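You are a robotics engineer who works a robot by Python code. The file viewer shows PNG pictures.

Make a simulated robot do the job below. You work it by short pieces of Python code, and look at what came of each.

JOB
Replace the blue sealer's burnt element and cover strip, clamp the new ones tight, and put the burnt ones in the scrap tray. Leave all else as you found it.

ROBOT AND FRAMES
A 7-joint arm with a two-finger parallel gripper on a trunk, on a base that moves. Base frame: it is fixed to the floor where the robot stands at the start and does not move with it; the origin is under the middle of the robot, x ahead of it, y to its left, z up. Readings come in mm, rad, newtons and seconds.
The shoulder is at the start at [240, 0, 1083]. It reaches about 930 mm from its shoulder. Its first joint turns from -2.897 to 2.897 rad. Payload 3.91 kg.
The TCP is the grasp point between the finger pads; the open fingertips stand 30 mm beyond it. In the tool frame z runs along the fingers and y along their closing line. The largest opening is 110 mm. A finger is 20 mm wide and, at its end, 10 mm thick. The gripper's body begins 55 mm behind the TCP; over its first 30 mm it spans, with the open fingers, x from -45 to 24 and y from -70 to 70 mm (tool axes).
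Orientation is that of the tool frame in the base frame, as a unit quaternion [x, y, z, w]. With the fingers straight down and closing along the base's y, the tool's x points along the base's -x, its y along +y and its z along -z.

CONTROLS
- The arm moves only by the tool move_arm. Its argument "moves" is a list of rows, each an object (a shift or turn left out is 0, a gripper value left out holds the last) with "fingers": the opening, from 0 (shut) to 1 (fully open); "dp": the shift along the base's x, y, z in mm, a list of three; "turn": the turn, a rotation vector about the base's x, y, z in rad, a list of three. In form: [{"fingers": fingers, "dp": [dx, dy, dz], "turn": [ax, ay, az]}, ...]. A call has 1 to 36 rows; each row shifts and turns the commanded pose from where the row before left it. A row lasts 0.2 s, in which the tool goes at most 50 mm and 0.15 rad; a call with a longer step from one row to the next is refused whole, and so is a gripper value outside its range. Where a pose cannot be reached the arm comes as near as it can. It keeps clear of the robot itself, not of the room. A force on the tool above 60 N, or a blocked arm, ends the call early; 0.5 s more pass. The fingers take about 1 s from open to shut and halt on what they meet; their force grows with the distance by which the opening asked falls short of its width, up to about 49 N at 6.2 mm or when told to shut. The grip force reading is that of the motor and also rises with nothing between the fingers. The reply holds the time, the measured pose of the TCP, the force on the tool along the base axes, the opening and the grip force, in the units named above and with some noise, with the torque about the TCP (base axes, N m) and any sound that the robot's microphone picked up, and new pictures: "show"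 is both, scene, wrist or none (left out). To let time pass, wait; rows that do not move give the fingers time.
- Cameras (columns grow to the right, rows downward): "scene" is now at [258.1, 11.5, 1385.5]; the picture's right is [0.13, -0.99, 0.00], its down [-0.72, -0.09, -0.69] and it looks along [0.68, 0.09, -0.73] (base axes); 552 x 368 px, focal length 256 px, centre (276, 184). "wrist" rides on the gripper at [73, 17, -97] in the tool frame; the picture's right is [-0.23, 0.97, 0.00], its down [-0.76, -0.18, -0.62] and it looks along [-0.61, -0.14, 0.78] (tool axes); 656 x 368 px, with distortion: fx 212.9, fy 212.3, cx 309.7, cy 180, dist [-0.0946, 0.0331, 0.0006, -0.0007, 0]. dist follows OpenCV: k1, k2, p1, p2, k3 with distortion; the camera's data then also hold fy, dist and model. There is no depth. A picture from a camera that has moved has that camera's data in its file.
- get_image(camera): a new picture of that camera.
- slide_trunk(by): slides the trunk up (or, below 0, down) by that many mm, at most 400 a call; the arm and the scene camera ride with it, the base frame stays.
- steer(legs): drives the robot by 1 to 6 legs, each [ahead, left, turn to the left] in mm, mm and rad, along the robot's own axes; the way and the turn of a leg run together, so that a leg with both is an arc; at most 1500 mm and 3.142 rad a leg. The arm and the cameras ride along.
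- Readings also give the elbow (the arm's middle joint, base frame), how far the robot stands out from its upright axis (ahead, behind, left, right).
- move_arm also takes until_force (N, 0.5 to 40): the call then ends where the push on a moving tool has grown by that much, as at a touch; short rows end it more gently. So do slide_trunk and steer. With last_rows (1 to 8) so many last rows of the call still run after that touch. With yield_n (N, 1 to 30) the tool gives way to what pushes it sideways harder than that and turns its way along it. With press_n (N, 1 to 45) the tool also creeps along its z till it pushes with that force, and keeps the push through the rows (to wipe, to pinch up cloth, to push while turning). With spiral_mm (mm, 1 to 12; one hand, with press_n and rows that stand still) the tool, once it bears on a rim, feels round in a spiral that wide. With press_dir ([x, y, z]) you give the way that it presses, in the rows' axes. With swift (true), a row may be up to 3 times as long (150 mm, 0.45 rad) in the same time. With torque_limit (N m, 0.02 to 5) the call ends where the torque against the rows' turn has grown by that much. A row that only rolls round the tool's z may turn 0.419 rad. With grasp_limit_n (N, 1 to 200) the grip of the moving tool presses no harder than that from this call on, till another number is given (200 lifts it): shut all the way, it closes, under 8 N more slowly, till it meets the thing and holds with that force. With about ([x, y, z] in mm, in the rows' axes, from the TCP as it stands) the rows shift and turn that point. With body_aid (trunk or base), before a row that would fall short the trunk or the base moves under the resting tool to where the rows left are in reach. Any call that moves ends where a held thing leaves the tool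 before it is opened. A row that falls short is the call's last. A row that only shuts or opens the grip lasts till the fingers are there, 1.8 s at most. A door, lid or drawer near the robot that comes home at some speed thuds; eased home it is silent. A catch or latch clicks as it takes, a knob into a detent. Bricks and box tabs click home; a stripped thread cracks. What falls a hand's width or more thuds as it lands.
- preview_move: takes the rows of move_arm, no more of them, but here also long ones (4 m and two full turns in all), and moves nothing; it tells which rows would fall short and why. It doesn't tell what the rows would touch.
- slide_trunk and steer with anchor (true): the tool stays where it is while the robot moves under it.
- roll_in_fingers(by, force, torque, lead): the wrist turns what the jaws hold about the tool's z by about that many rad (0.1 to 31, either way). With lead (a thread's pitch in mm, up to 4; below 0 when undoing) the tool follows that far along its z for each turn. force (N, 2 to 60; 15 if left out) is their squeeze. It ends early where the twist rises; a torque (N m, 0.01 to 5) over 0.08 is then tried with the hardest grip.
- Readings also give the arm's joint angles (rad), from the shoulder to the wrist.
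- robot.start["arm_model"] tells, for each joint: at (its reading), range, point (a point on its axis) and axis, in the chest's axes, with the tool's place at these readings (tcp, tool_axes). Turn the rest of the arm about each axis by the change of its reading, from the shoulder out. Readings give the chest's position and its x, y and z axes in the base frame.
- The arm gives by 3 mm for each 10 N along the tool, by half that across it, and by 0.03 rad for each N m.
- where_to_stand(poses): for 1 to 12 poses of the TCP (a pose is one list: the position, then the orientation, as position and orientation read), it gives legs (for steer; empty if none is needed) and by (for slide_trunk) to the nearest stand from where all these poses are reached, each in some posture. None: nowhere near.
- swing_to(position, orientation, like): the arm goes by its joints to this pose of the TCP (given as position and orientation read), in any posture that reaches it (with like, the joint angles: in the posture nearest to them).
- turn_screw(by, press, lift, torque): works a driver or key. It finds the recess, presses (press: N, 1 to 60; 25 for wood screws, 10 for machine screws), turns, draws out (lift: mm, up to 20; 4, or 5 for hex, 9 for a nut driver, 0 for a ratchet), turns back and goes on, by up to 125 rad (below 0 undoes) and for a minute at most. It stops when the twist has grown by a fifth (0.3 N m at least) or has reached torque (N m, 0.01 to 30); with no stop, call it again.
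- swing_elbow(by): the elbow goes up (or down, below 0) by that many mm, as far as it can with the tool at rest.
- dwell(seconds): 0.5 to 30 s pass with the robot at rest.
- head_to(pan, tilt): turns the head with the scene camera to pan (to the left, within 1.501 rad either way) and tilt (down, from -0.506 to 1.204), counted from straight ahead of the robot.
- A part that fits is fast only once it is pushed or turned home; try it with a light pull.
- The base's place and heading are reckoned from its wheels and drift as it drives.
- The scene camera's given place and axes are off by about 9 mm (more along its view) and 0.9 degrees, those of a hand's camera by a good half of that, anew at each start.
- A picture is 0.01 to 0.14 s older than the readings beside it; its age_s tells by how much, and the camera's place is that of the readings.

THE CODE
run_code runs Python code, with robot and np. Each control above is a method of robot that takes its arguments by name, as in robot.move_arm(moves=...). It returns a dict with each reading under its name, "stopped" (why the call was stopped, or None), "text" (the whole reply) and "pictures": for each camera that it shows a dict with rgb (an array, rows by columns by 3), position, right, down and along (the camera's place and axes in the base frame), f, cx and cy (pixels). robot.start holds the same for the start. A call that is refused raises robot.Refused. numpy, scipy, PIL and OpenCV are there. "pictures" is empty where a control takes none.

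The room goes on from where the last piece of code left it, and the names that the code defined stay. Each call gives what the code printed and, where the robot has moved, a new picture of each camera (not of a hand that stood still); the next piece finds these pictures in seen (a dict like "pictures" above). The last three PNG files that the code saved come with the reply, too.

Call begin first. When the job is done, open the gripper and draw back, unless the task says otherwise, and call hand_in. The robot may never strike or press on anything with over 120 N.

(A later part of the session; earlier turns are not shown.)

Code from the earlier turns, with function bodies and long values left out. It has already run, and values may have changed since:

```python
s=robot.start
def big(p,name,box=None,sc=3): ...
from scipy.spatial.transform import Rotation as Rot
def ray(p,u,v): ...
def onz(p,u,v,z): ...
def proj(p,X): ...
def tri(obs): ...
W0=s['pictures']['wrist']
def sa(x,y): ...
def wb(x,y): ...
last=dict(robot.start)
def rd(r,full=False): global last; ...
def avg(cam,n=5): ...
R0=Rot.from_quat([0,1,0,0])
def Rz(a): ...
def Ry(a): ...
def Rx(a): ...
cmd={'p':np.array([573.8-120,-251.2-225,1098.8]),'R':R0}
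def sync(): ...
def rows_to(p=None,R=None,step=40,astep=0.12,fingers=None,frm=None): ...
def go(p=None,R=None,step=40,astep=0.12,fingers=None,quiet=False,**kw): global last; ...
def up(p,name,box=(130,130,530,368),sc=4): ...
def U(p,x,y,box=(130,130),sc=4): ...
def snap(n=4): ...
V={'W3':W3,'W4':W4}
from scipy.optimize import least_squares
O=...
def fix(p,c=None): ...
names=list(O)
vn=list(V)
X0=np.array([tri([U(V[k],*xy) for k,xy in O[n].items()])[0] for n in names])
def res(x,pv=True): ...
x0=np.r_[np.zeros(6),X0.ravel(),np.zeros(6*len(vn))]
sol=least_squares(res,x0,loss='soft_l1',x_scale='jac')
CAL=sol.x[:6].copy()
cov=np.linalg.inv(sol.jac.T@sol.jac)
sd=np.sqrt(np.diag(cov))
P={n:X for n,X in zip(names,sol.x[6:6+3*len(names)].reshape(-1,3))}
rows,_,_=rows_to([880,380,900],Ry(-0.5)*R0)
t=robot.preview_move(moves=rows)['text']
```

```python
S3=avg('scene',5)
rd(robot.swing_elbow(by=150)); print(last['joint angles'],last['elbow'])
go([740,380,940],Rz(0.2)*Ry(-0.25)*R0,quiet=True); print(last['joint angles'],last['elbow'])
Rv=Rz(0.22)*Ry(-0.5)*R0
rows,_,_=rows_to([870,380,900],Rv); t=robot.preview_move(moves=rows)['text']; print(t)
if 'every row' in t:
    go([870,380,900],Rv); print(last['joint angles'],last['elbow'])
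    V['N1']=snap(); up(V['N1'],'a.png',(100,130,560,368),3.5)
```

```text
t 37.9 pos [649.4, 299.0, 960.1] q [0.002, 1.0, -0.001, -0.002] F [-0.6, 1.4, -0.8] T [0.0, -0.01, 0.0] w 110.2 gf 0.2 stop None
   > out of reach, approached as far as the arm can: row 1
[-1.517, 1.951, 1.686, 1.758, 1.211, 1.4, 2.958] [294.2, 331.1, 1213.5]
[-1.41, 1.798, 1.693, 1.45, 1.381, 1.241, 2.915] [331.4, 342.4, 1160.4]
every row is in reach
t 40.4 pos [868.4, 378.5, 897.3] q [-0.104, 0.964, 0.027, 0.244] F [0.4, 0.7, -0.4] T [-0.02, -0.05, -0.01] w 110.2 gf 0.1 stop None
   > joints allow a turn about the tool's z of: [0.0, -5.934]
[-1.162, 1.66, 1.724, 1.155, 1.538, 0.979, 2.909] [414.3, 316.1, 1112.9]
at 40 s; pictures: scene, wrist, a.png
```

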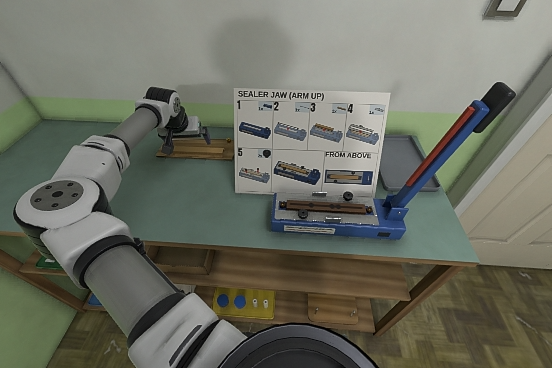

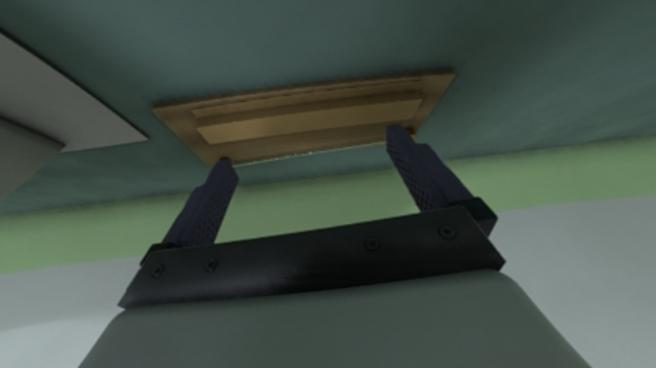

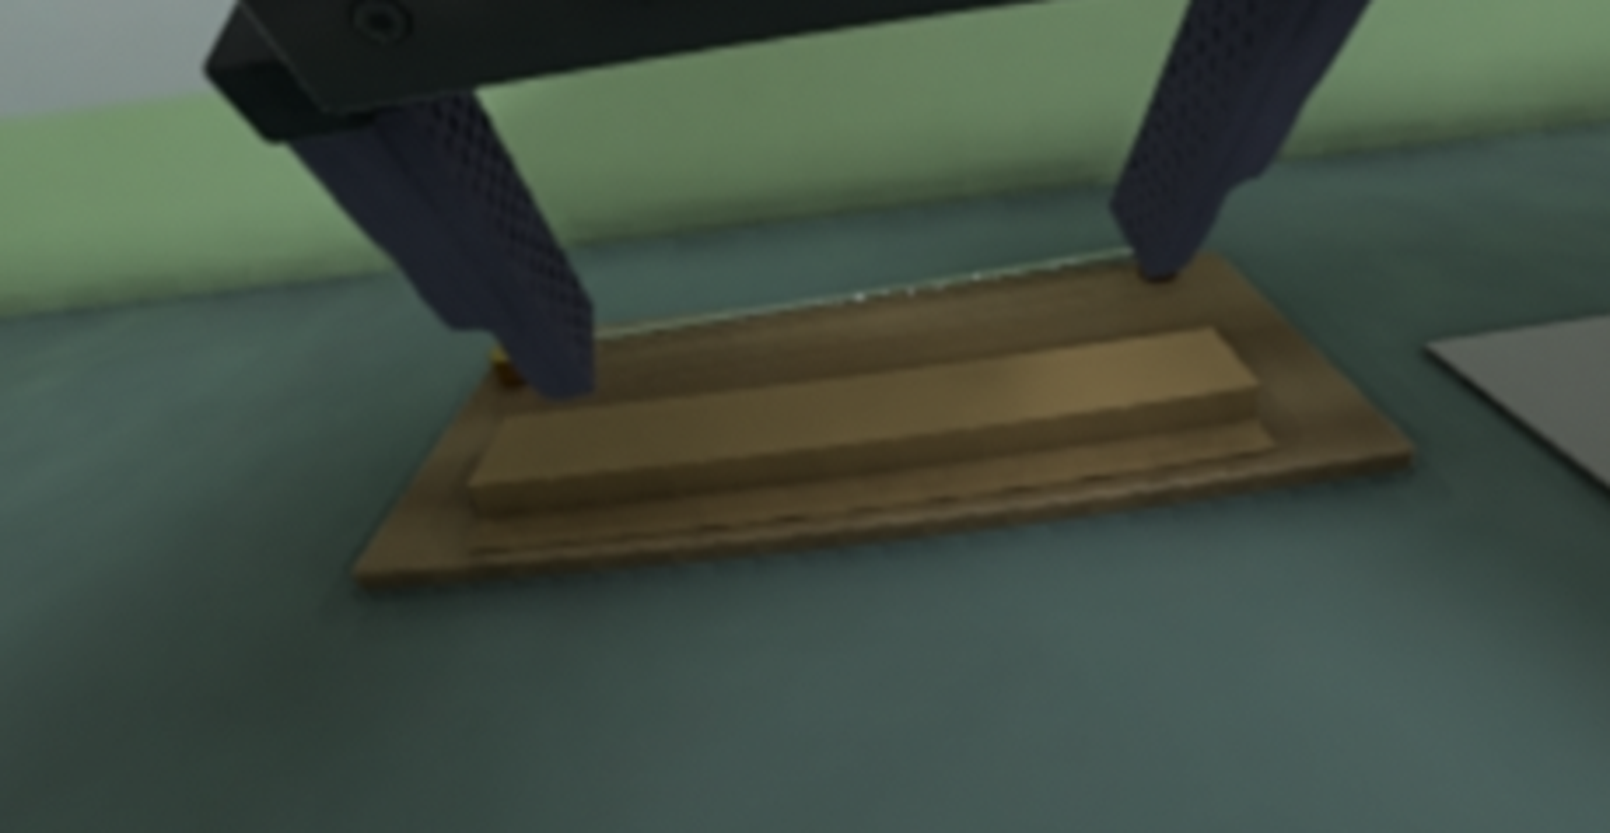

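```python
def fsnap(n=4): return fix(snap(n))
go([740,380,950],Rz(0.4)*Ry(-0.2)*R0,quiet=True)
go([650,250,960],Rz(0.6)*R0,quiet=True)
YAW=np.arctan2(*(P['pinR']-P['pinL'])[[0,1]]*[1,-1]); print('yaw',YAW)
go([640,-3,960],Rz(YAW+0.3)*R0,quiet=True,fingers=0)
def dwell(t=0.5,q=True):
    global last
    r=robot.dwell(seconds=t); last=r
    if not q: rd(r)
    return r
def meas(n=3):
    rs=[dwell(0.5) for i in range(n)]
    p=np.mean([r['position'] for r in rs],0); R=Rot.from_quat([r['orientation'] for r in rs]).mean()
    return p,R,np.mean([r['contact_force'] for r in rs],0),rs
go([640.2,-3.3,925],quiet=True)
p,R,F,rs=meas(5)
for r in rs: print(r['position'],r['orientation'],r['contact_force'])
go([640.2,-3.3,903],step=2,until_force=2.5)
p,R,F,rs=meas(2); print(p,F)
go([640.2,-3.3,930])
```

```text
yaw 0.05009111303408558
[638.8, -3.2, 922.8] [-0.172, 0.985, 0.001, 0.0] [-0.3, -0.1, 0.0]
[638.7, -3.2, 922.9] [-0.172, 0.985, 0.001, 0.0] [0.2, -0.9, -0.5]
[638.7, -3.2, 922.9] [-0.172, 0.985, 0.001, 0.0] [0.6, -0.6, -0.2]
[638.7, -3.2, 922.9] [-0.172, 0.985, 0.001, 0.0] [0.4, -0.3, 0.3]
[638.7, -3.2, 922.9] [-0.172, 0.985, 0.001, 0.0] [-0.3, -0.5, 0.7]
t 50.2 pos [640.3, -3.7, 911.3] q [-0.172, 0.985, 0.001, 0.0] F [-0.5, -0.1, 0.6] T [0.01, 0.0, -0.01] w 0.0 gf 37.8 stop stopped in row 9: the force on the tool changed by as much as was asked; the commanded pose now lies on the row's line, as far along as the tool got
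   > joints allow a turn about the tool's z of: [1.222, -4.712]
   > stopped in row 9: the force on the tool changed by as much as was asked; the commanded pose now lies on the row's line, as far along as the tool got
[640.35  -3.7  911.3 ] [ 0.3 -0.1  0.5]
t 51.8 pos [640.2, -3.7, 928.6] q [-0.172, 0.985, 0.001, 0.0] F [0.1, 0.0, 0.0] T [-0.04, 0.01, -0.01] w 0.0 gf 37.7 stop None
   > joints allow a turn about the tool's z of: [1.222, -4.712]
at 52 s; pictures: scene, wrist
```

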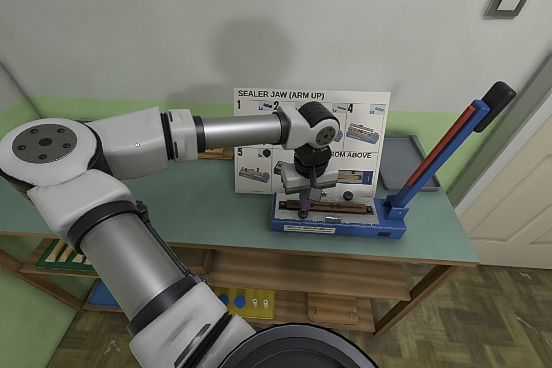

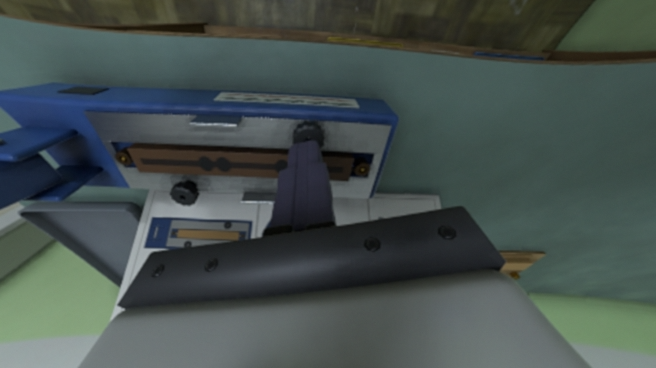

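```python
def cur(): return np.array(last['position'],float),Rot.from_quat(last['orientation'])
def fine(p,R=None,tol=0.35,atol=0.0025,n=5,v=False,**kw):
    global last
    p=np.array(p,float); R=cmd['R'] if R is None else R
    for i in range(n):
        pc,Rc=cur(); e=p-pc; a=(R*Rc.inv()).as_rotvec()
        if v: print('  err',e,a*1000)
        if np.abs(e).max()<tol and np.abs(a).max()<atol: break
        if np.linalg.norm(e)>12: print('far',e); break
        last=robot.move_arm(moves=[{'dp':e.tolist(),'turn':a.tolist()},{},{}],**kw)
        if last['stopped']: rd(last); break
    cmd['p']=p; cmd['R']=R
    pc,Rc=cur(); return p-pc,(R*Rc.inv()).as_rotvec()*1000
def grip(w,rows=1,**kw):
    global last
    last=robot.move_arm(moves=[{'fingers':min(1,w/110.)}]+[{}]*rows,**kw); return last
Rs=Rz(YAW)*R0
grip(38); go([640.2,-3.3,925],Rz(YAW+0.3)*R0,quiet=True)
print(fine([640.2,-3.3,920],v=True))
go([640.2,-3.3,903.7],step=5,until_force=4)
print(fine([640.2,-3.3,903.7],v=True))
Wn=fsnap(); up(Wn,'a.png',(250,150,450,290),7)
rd(grip(0,2,grasp_limit_n=15))
print(meas(2)[2])
```

```text
err [ 1.7 -0.5 -4.8] [-1.62 -2.32  4.34]
  err [-1.   0.5 -0.8] [ 2.32 -1.62 -5.86]
  err [0.5 1.3 2.4] [ 0.35 -1.97 -5.86]
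  err [ 0.2 -1.5 -1.8] [-1.04  5.91  2.37]
  err [ 0.3 -0.4 -0.7] [-1.97 -0.35  4.34]
(array([-0.2,  1.2,  2.1]), array([-1.97, -0.35,  4.34]))
t 58.1 pos [641.0, -5.4, 902.9] q [-0.172, 0.985, 0.001, -0.001] F [-0.7, 0.2, 0.1] T [0.03, 0.02, 0.02] w 38.0 gf 0.0 stop None
   > joints allow a turn about the tool's z of: [1.222, -4.712]
  err [-0.8  2.1  0.8] [-1.62 -2.32  4.34]
  err [ 1.4 -0.6  0.2] [ 8.23 -0.58 -5.86]
  err [-1.6 -0.6 -0.2] [-1.62 -2.32 -5.86]
  err [ 1.   0.7 -0.1] [-1.39  7.88  2.37]
  err [ 0.  -0.5 -0.2] [-1.27 -4.29  2.37]
(array([-0.1,  0.2,  0.3]), array([-1.27, -4.29,  2.37]))
t 63.6 pos [639.8, -1.7, 903.3] q [-0.174, 0.985, 0.001, -0.002] F [-0.1, 2.7, -0.2] T [0.01, -0.01, 0.06] w 24.0 gf 12.6 stop None
   > mean force: [-0.49, 1.19, -0.12]
   > joints allow a turn about the tool's z of: [1.222, -4.712]
[-0.9  4.  -0.2]
at 65 s; pictures: scene, wrist, a.png
```

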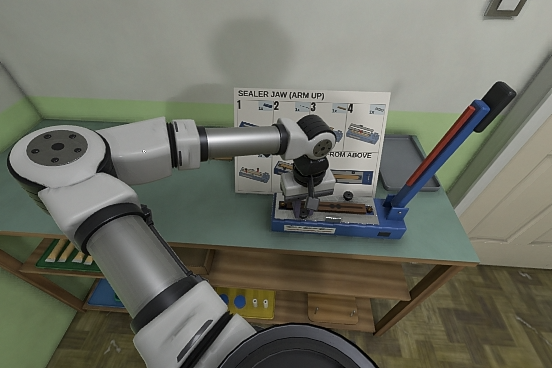

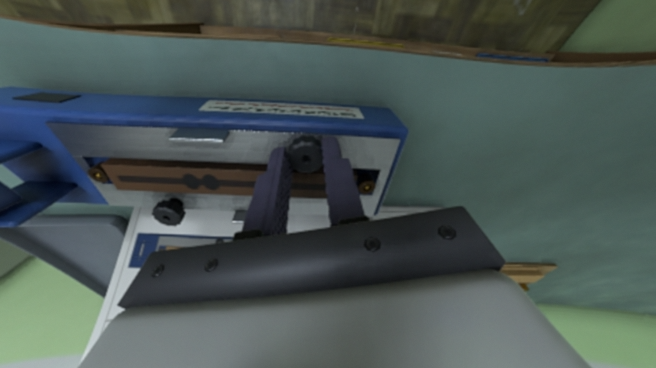

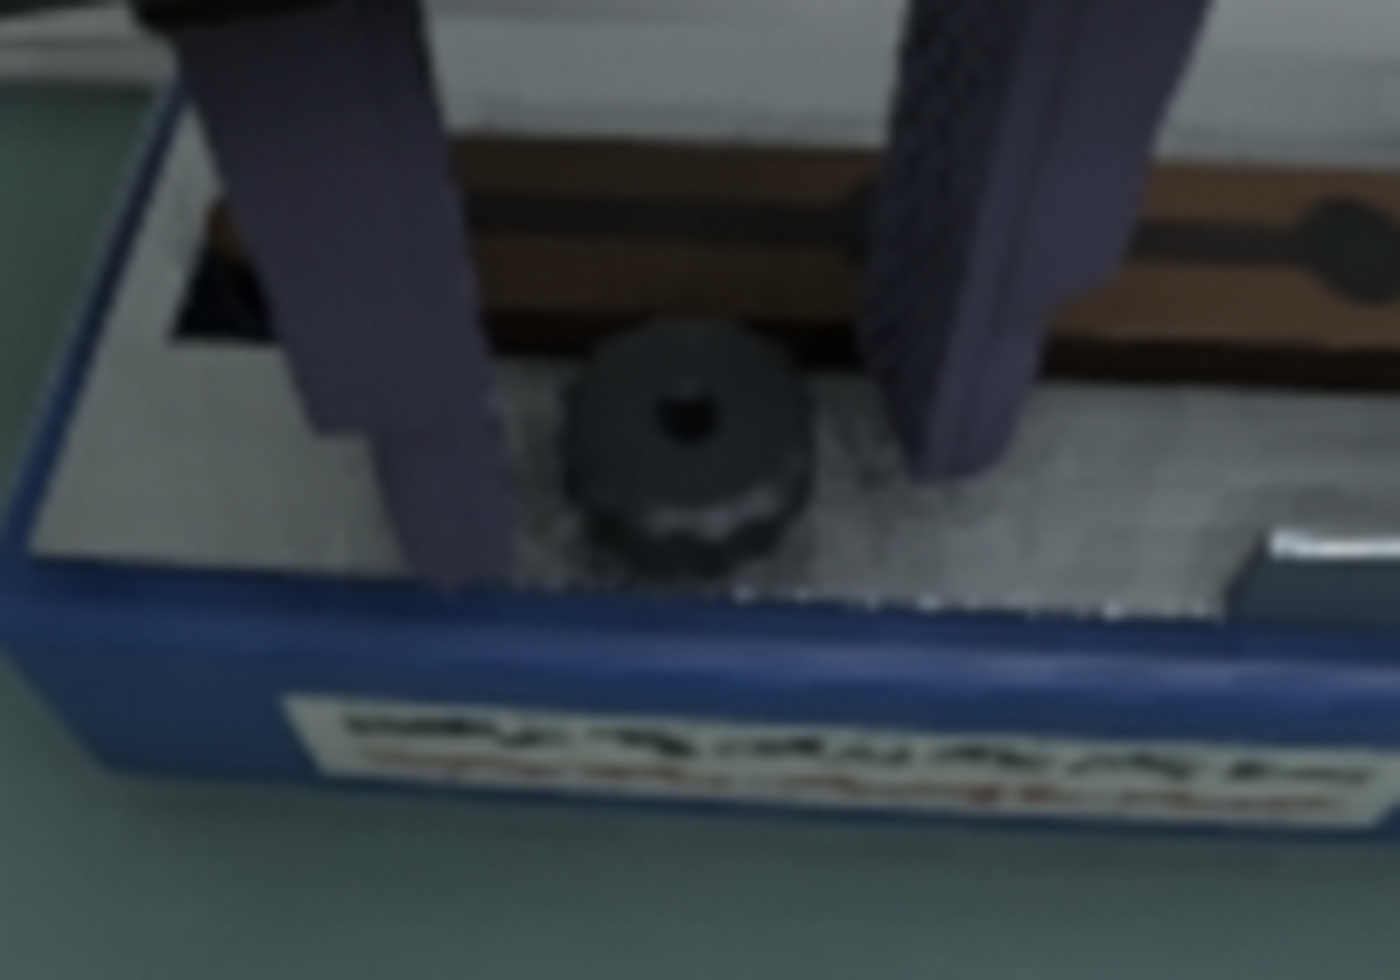

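```python
def toU(uv,box,sc): uv=np.atleast_2d(uv); return np.stack([(656-uv[:,0]-box[0])*sc,(368-uv[:,1]-box[1])*sc],1)
print('nut proj',toU(proj(Wn,P['nutN']),(250,150),7))
print('nut seen at',onz(*U(Wn,688,412,(250,150),7),881.5))
# camera in tool frame
def cam_tool(p,pos,q):
    Rm=Rot.from_quat(q).as_matrix(); c=dict(p)
    c['position']=Rm.T@(np.array(p['position'])-pos)
    for k in ('right','down','along'): c[k]=Rm.T@np.array(p[k])
    return c
CT0=cam_tool(W0,np.array(s['position']),s['orientation']); print({k:CT0[k] for k in('position','right','down','along')})
CT=fix(CT0); print({k:CT[k] for k in('position','right','down','along')})
for pt in ([10,19,30],[-10,19,30],[10,-19,30],[-10,-19,30],[10,29,30],[10,-29,30]): print(pt,toU(proj(CT,pt),(250,150),7))
for pt in ([10,55,30],[-10,55,30],[10,-55,30],[-10,-55,30],[10,65,30],[10,-65,30]): print(pt,toU(proj(CT,pt),(130,130),4))
Wg=fsnap(); up(Wg,'a.png',(290,160,410,260),12)
for pt in ([10,12,30],[-10,12,30],[10,-12,30],[-10,-12,30],[0,0,22]): print(pt,toU(proj(CT,pt),(290,160),12))
print('nut proj',toU(proj(Wg,P['nutN']),(290,160),12))
```

```text
nut proj [[707.16 410.42]]
nut seen at [640.11  -1.45 881.5 ]
{'position': array([ 73.8,  17.8, -96.5]), 'right': array([-0.23,  0.97,  0.  ]), 'down': array([-0.76, -0.18, -0.62]), 'along': array([-0.61, -0.14,  0.78])}
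{'position': array([ 76.74,  20.39, -96.21]), 'right': array([-0.23,  0.97, -0.01]), 'down': array([-0.76, -0.18, -0.62]), 'along': array([-0.61, -0.14,  0.78])}
[10, 19, 30] [[530.38 560.06]]
[-10, 19, 30] [[495.89 388.59]]
[10, -19, 30] [[914.45 477.52]]
[-10, -19, 30] [[852.36 318.04]]
[10, 29, 30] [[425.03 582.1 ]]
[10, -29, 30] [[1010.26  456.38]]
[10, 55, 30] [[563.23 445.34]]
[-10, 55, 30] [[560.45 341.62]]
[10, -55, 30] [[1192.89  310.37]]
[-10, -55, 30] [[1145.42  225.95]]
[10, 65, 30] [[501.01 457.85]]
[10, -65, 30] [[1242.36  299.11]]
[10, 12, 30] [[554.08 813.73]]
[-10, 12, 30] [[485.63 523.43]]
[10, -12, 30] [[970.22 724.27]]
[-10, -12, 30] [[871.84 446.99]]
[0, 0, 22] [[722.33 544.58]]
nut proj [[716.27 568.58]]
at 65 s; pictures: a.png
```

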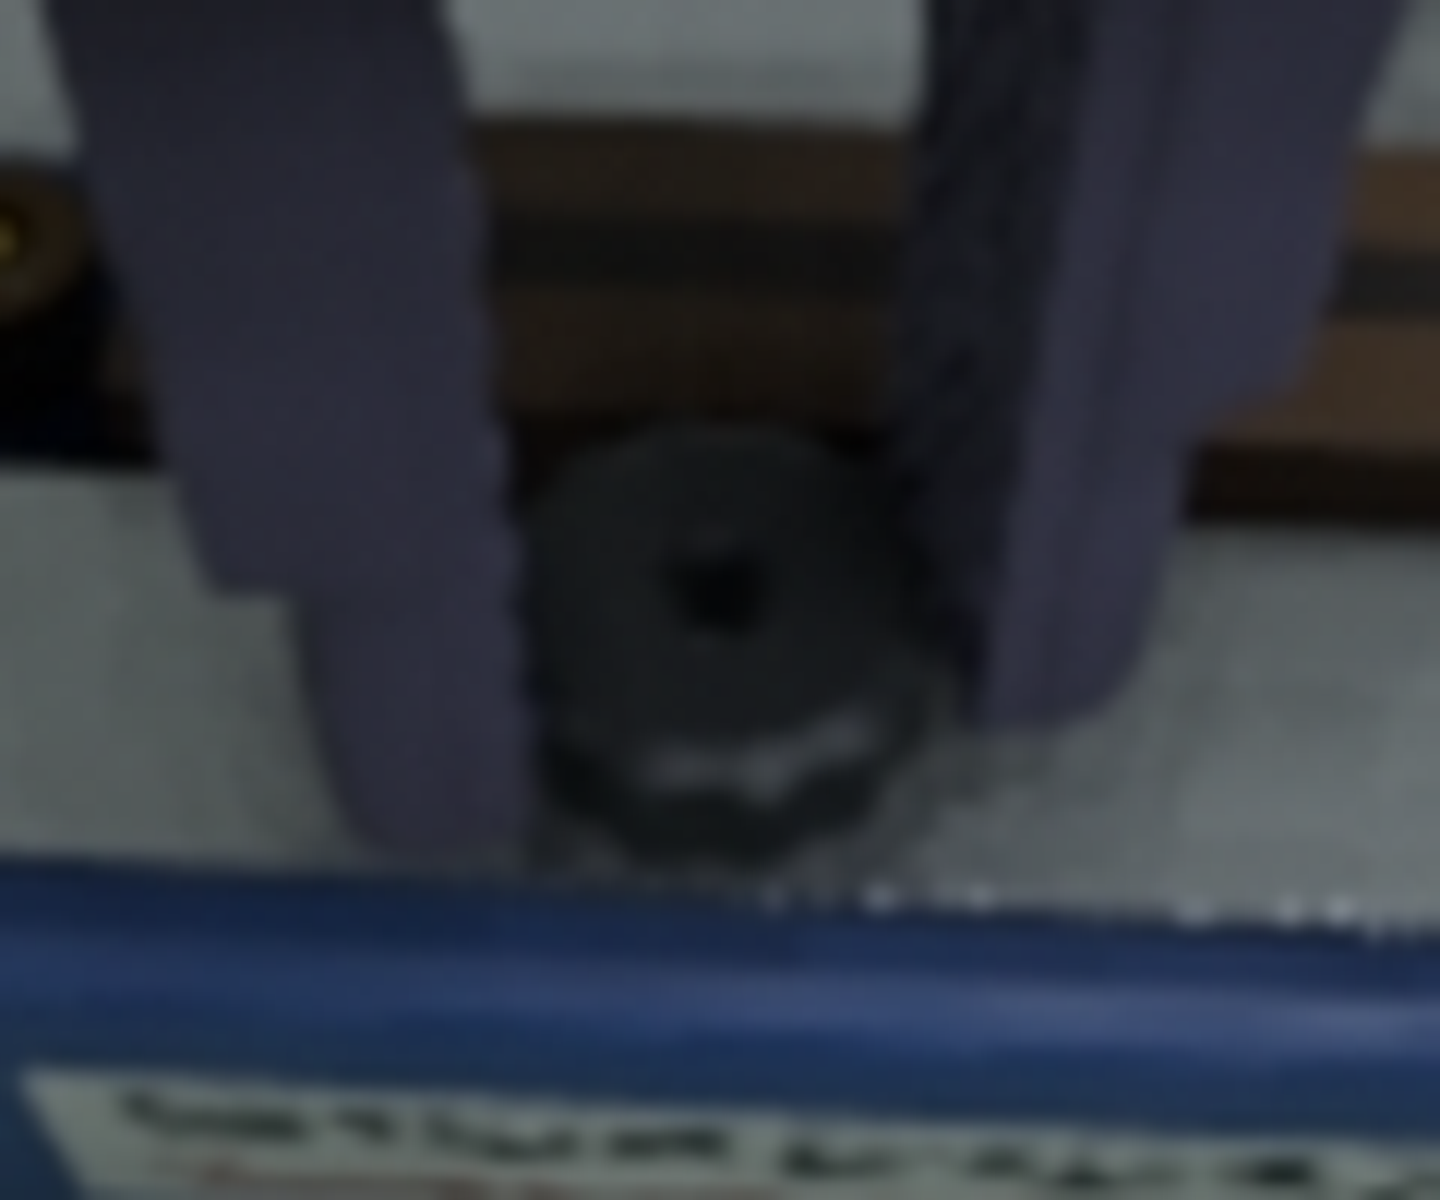

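```python
def intool(x,y,box,sc,z): 
    _,u,v=U(None,x,y,box,sc); return onz(CT,u,v,z)
e=intool(716,582,(290,160),12,22.3); print(e)
def mv(dp=(0,0,0),turn=(0,0,0),n=1,still=2,q=False,**kw):
    global last
    rows=[{'dp':(np.array(dp,float)/n).tolist(),'turn':(np.array(turn,float)/n).tolist()} for i in range(n)]+[{}]*still
    last=robot.move_arm(moves=rows,**kw)
    if not q or last['stopped']: rd(last)
    if last['stopped']: sync()
    else: cmd['p']=cmd['p']+np.array(dp,float); cmd['R']=Rot.from_rotvec(turn)*cmd['R']
    return last
grip(32)
d=cur()[1].apply([e[0],e[1],0]); mv([d[0],d[1]+0.5,0])
rd(grip(0,3,grasp_limit_n=40))
for i in range(6):
    r=mv(turn=[0,0,0.05],q=True); print(r['position'],round(cur()[1].__mul__(R0.inv()).as_rotvec()[2],3),r['contact_force'],r['ft_torque'],r['grip_width'],r['grasp_force'])
up(fsnap(),'a.png',(290,160,410,260),12)
```

```text
[ 2.14  0.89 22.3 ]
t 66.1 pos [638.9, -1.6, 902.6] q [-0.175, 0.985, -0.002, 0.0] F [-0.2, -0.9, -0.6] T [0.0, 0.01, -0.01] w 32.4 gf 0.0 stop None
   > mean force: [-0.19, -0.3, 0.05]
   > joints allow a turn about the tool's z of: [1.222, -4.712]
t 67.7 pos [639.0, -2.0, 902.6] q [-0.175, 0.985, -0.002, -0.001] F [-0.4, -3.3, 2.8] T [0.02, -0.01, 0.05] w 23.7 gf 37.5 stop None
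   > mean force: [0.22, -1.81, 1.46]
   > joints allow a turn about the tool's z of: [1.222, -4.712]
[639.0, -2.1, 902.5] 0.399 [1.0, -2.5, 2.5] [-0.01, -0.01, -0.03] 23.6 37.2
[638.9, -2.1, 902.5] 0.446 [0.3, -2.2, 2.1] [0.02, 0.04, -0.08] 23.0 35.8
[638.7, -1.7, 904.0] 0.493 [0.3, -2.2, 1.6] [-0.2, 0.02, -0.06] 22.9 35.7
[638.7, -1.7, 904.0] 0.545 [0.4, -3.4, 0.3] [0.01, 0.03, -0.08] 22.9 35.4
[638.7, -1.7, 904.0] 0.59 [-0.7, -3.6, -0.5] [-0.06, 0.0, -0.07] 22.9 35.2
[638.8, -1.8, 904.0] 0.643 [1.0, -3.2, 1.5] [-0.01, 0.03, -0.04] 22.9 35.4
at 72 s; pictures: scene, wrist, a.png
```

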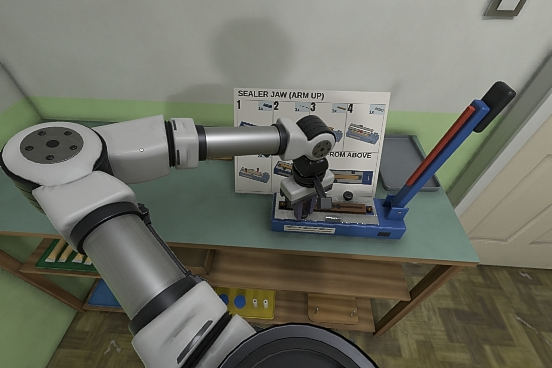

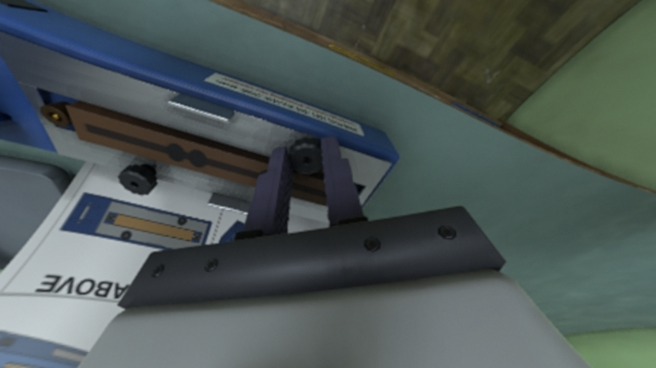

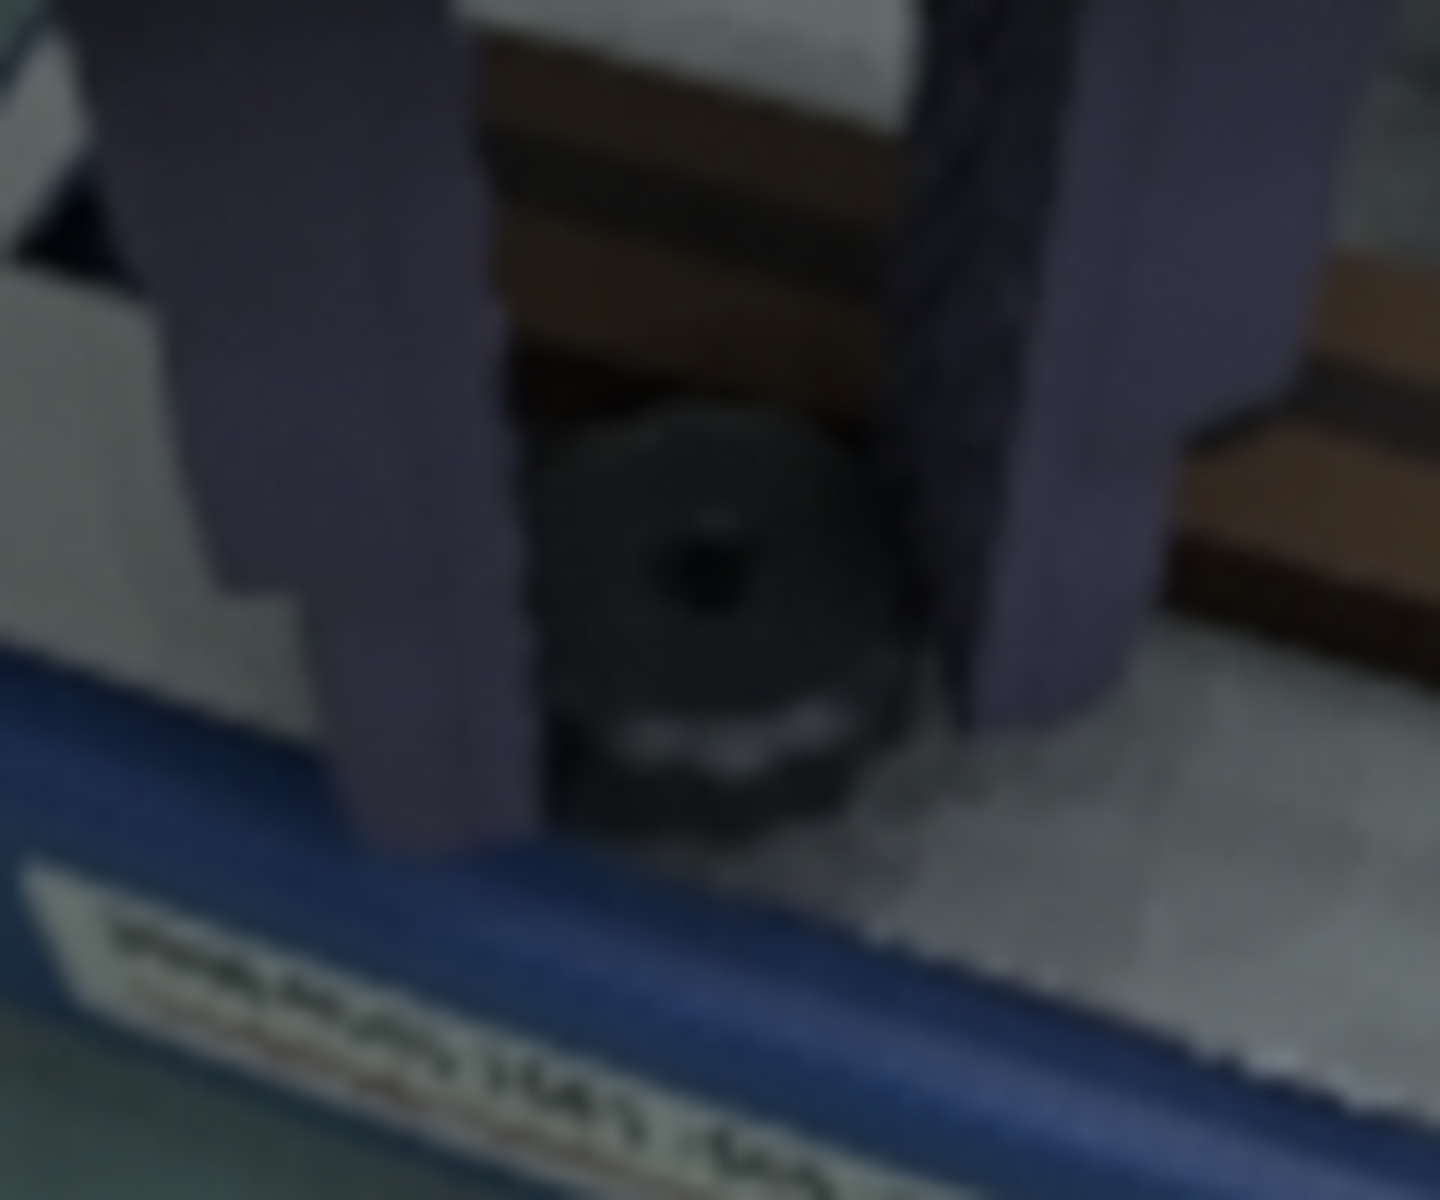

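```python
r=rd(robot.roll_in_fingers(by=-6.28,force=20,lead=-0.8,torque=0.3),True)
Wq=fsnap(); up(Wq,'a.png',(290,160,410,260),12)
```

```text
time: 93.5
position: [639.5, -2.6, 904.4]
orientation: [0.948, 0.319, 0.0, -0.003]
contact_force: [1.1, -0.2, 0.1]
mean force: [-0.25, -0.02, 0.06]
ft_torque: [0.01, -0.01, 0.0]
grip_width: 37.6
grasp_force: 0.1
joint angles: [-1.075, 1.628, 1.524, 2.162, 1.497, 1.585, -1.74]
elbow: [439.7, 298.5, 1104.0]
trunk travel left (down, up): [-597.0, 86.0]
robot x, y, heading: [-0.6, 1.3, 0.001]
stands out: [734.0, 340.0, 364.0, 340.0]
chest position: [140.5, 0.4, 1081.4]
chest axes: [[1.0, 0.0, 0.0], [0.0, 1.0, 0.0], [0.0, 0.0, 1.0]]
head pan, tilt: [0.129, 0.812]
fingers rolled: -6.283
strokes: 3
at 94 s; pictures: scene, wrist, a.png
```

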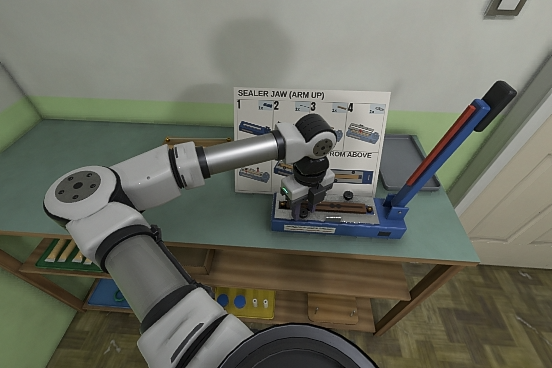

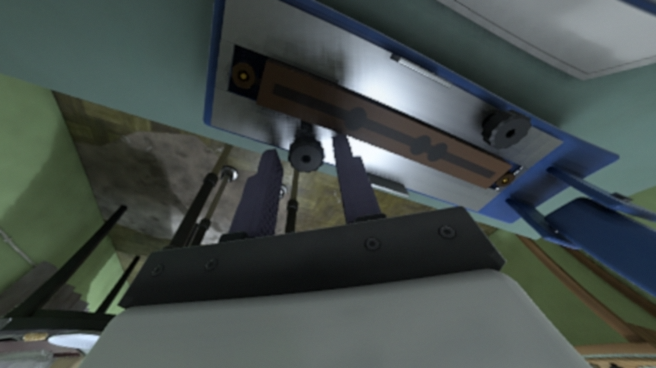

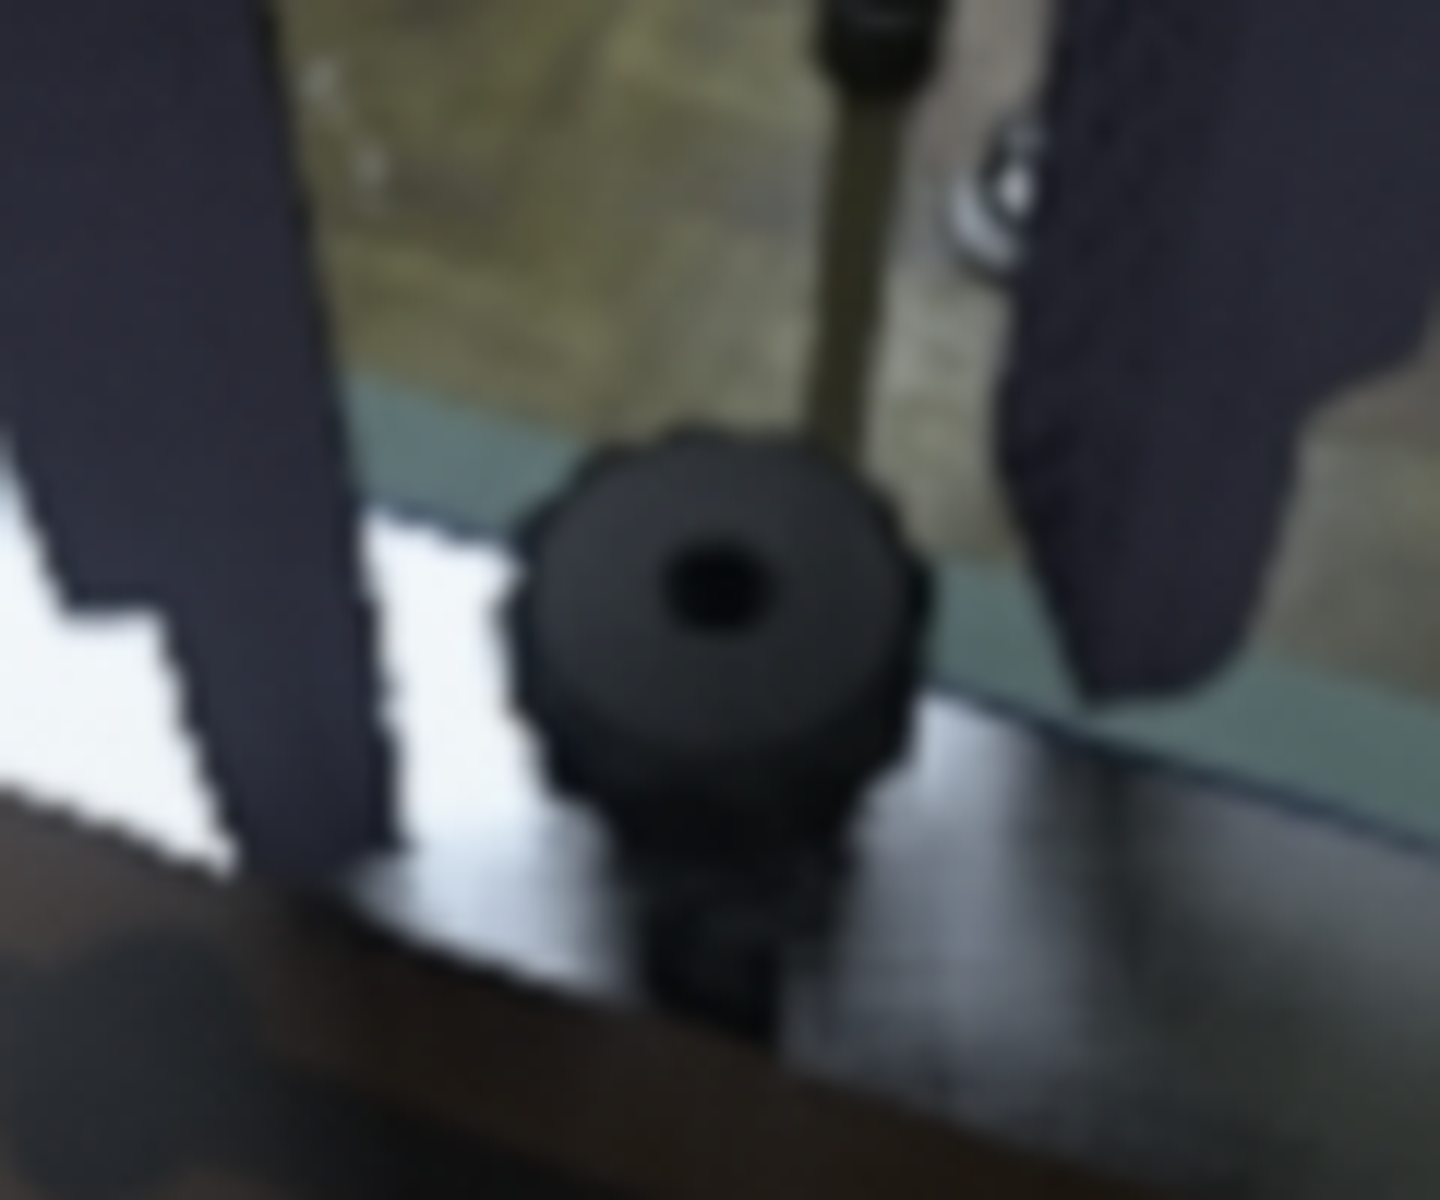

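```python
print(intool(716,586,(290,160),12,22.3))
r=rd(robot.roll_in_fingers(by=-18.85,force=20,lead=-0.8,torque=0.3),True)
Wq=fsnap(); up(Wq,'a.png',(290,160,410,260),12)
```

```text
[ 2.39  0.96 22.3 ]
time: 162.1
position: [639.4, -1.8, 906.6]
orientation: [0.72, 0.694, -0.008, 0.0]
contact_force: [0.1, 0.2, 0.8]
mean force: [-0.23, 0.28, 0.18]
ft_torque: [0.01, 0.02, -0.01]
grip_width: 37.6
grasp_force: 0.1
joint angles: [-1.058, 2.023, 1.74, 2.155, 1.248, 1.19, -2.529]
elbow: [431.3, 265.4, 1233.5]
trunk travel left (down, up): [-597.0, 85.0]
robot x, y, heading: [-0.6, 1.3, 0.001]
stands out: [698.0, 340.0, 344.0, 340.0]
chest position: [140.5, 0.4, 1081.9]
chest axes: [[1.0, 0.0, 0.0], [0.0, 1.0, 0.0], [0.0, 0.0, 1.0]]
head pan, tilt: [0.129, 0.812]
fingers rolled: -16.581
strokes: 6
at 162 s; pictures: scene, wrist, a.png
```

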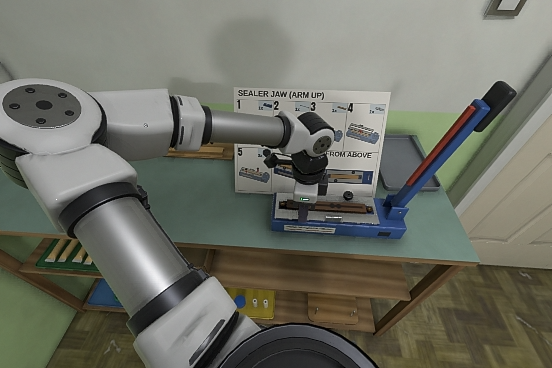

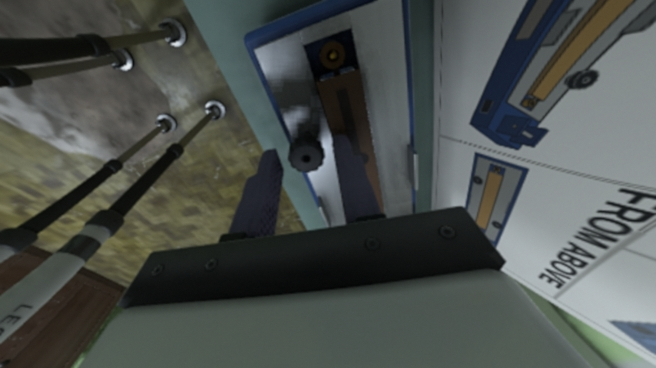

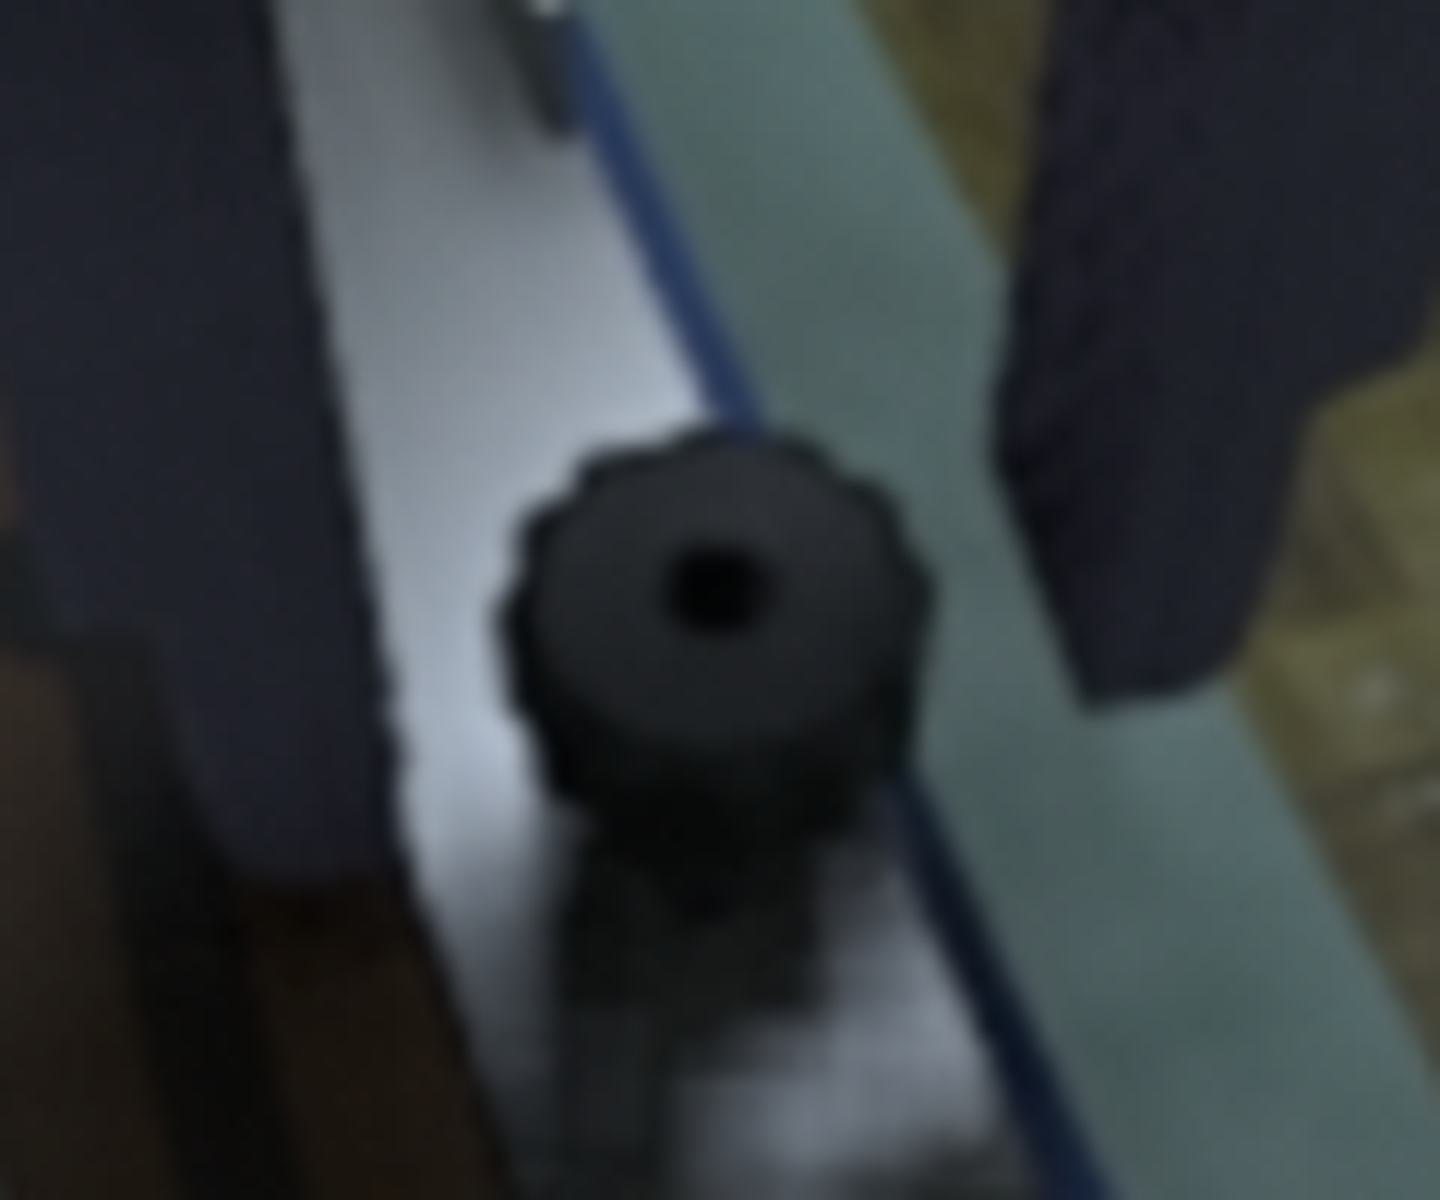

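```python
r=rd(robot.roll_in_fingers(by=-18.85,force=20,lead=-0.8,torque=0.3),True)
Wq=fsnap(); up(Wq,'a.png',(290,160,410,260),12)
```

```text
time: 178.6
position: [640.3, -1.7, 912.1]
orientation: [0.657, 0.754, -0.009, 0.0]
contact_force: [0.5, -0.1, -0.8]
ft_torque: [0.02, 0.01, -0.02]
grip_width: 23.5
grasp_force: 18.1
joint angles: [-1.072, 1.988, 1.702, 2.154, 1.26, 1.236, -2.709]
elbow: [430.5, 272.6, 1223.5]
trunk travel left (down, up): [-597.0, 85.0]
robot x, y, heading: [-0.6, 1.3, 0.001]
stands out: [700.0, 340.0, 350.0, 340.0]
chest position: [139.1, -1.7, 1082.6]
chest axes: [[1.0, 0.0, 0.0], [0.0, 1.0, 0.0], [0.0, 0.0, 1.0]]
head pan, tilt: [0.129, 0.812]
fingers rolled: -3.316
strokes: 2
stopped: it has come off its thread and is still held
at 179 s; pictures: scene, wrist, a.png
```

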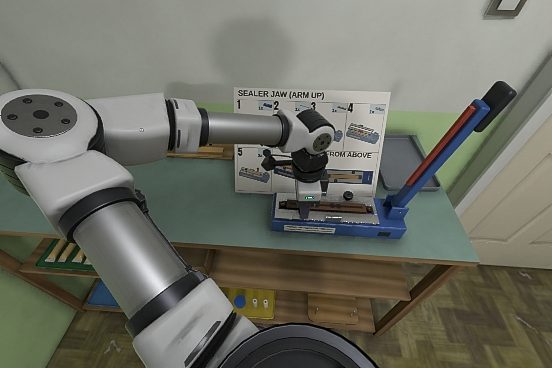

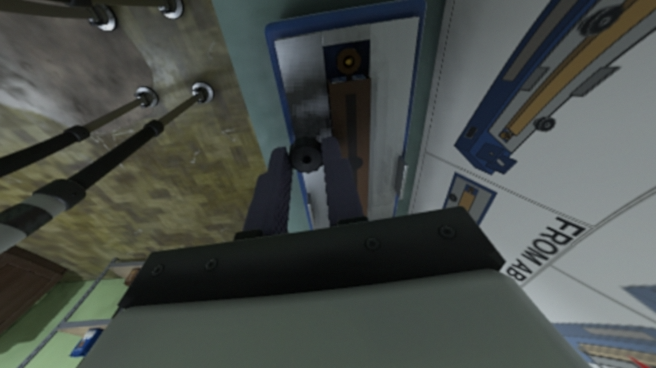

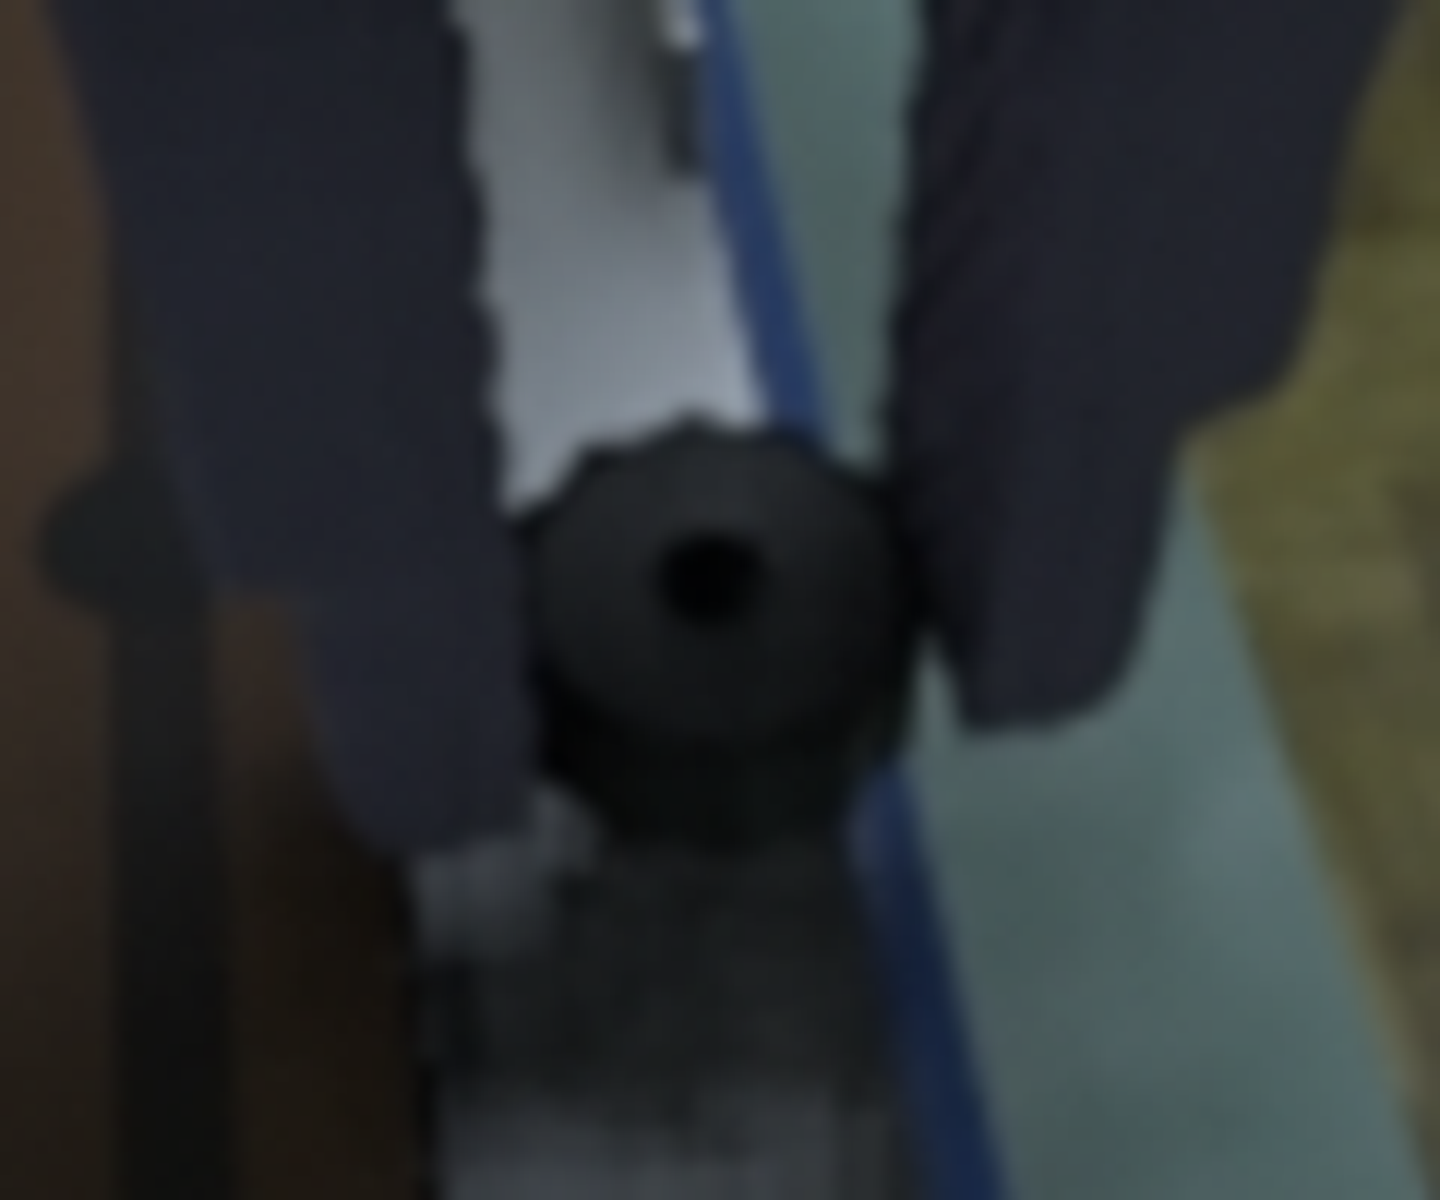

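```python
sync(); pN_off=cur()[0]
mv([0,0,25],n=5)
def yaw_now():
    # continuous yaw from tool orientation
    x=cur()[1].apply([1,0,0]); return np.arctan2(-x[1],-x[0])
print(yaw_now())
sync()
go([640,-35,935],Rz(4.76)*R0,quiet=True)
V['H']=snap(); up(V['H'],'a.png',(250,150,480,368),5)
go([660,30,935],Rz(3.3)*R0,quiet=True)
V['I']=snap(); up(V['I'],'b.png',(200,130,480,330),5)
go([650,130,935],Rz(1.8)*R0,quiet=True)
print(last['joint angles'],last['grip_width'])
```

```text
t 180.0 pos [639.7, -1.2, 937.1] q [0.657, 0.754, -0.009, 0.0] F [0.0, 0.1, 0.0] T [-0.02, 0.01, 0.03] w 23.0 gf 37.7 stop None
   > mean force: [-0.41, 0.04, -0.27]
   > joints allow a turn about the tool's z of: [5.76, -0.349]
-1.433440942037316
[-1.342, 1.677, 1.485, 2.053, 1.435, 1.597, 0.614] 23.0
at 187 s; pictures: scene, wrist, a.png, b.png
```

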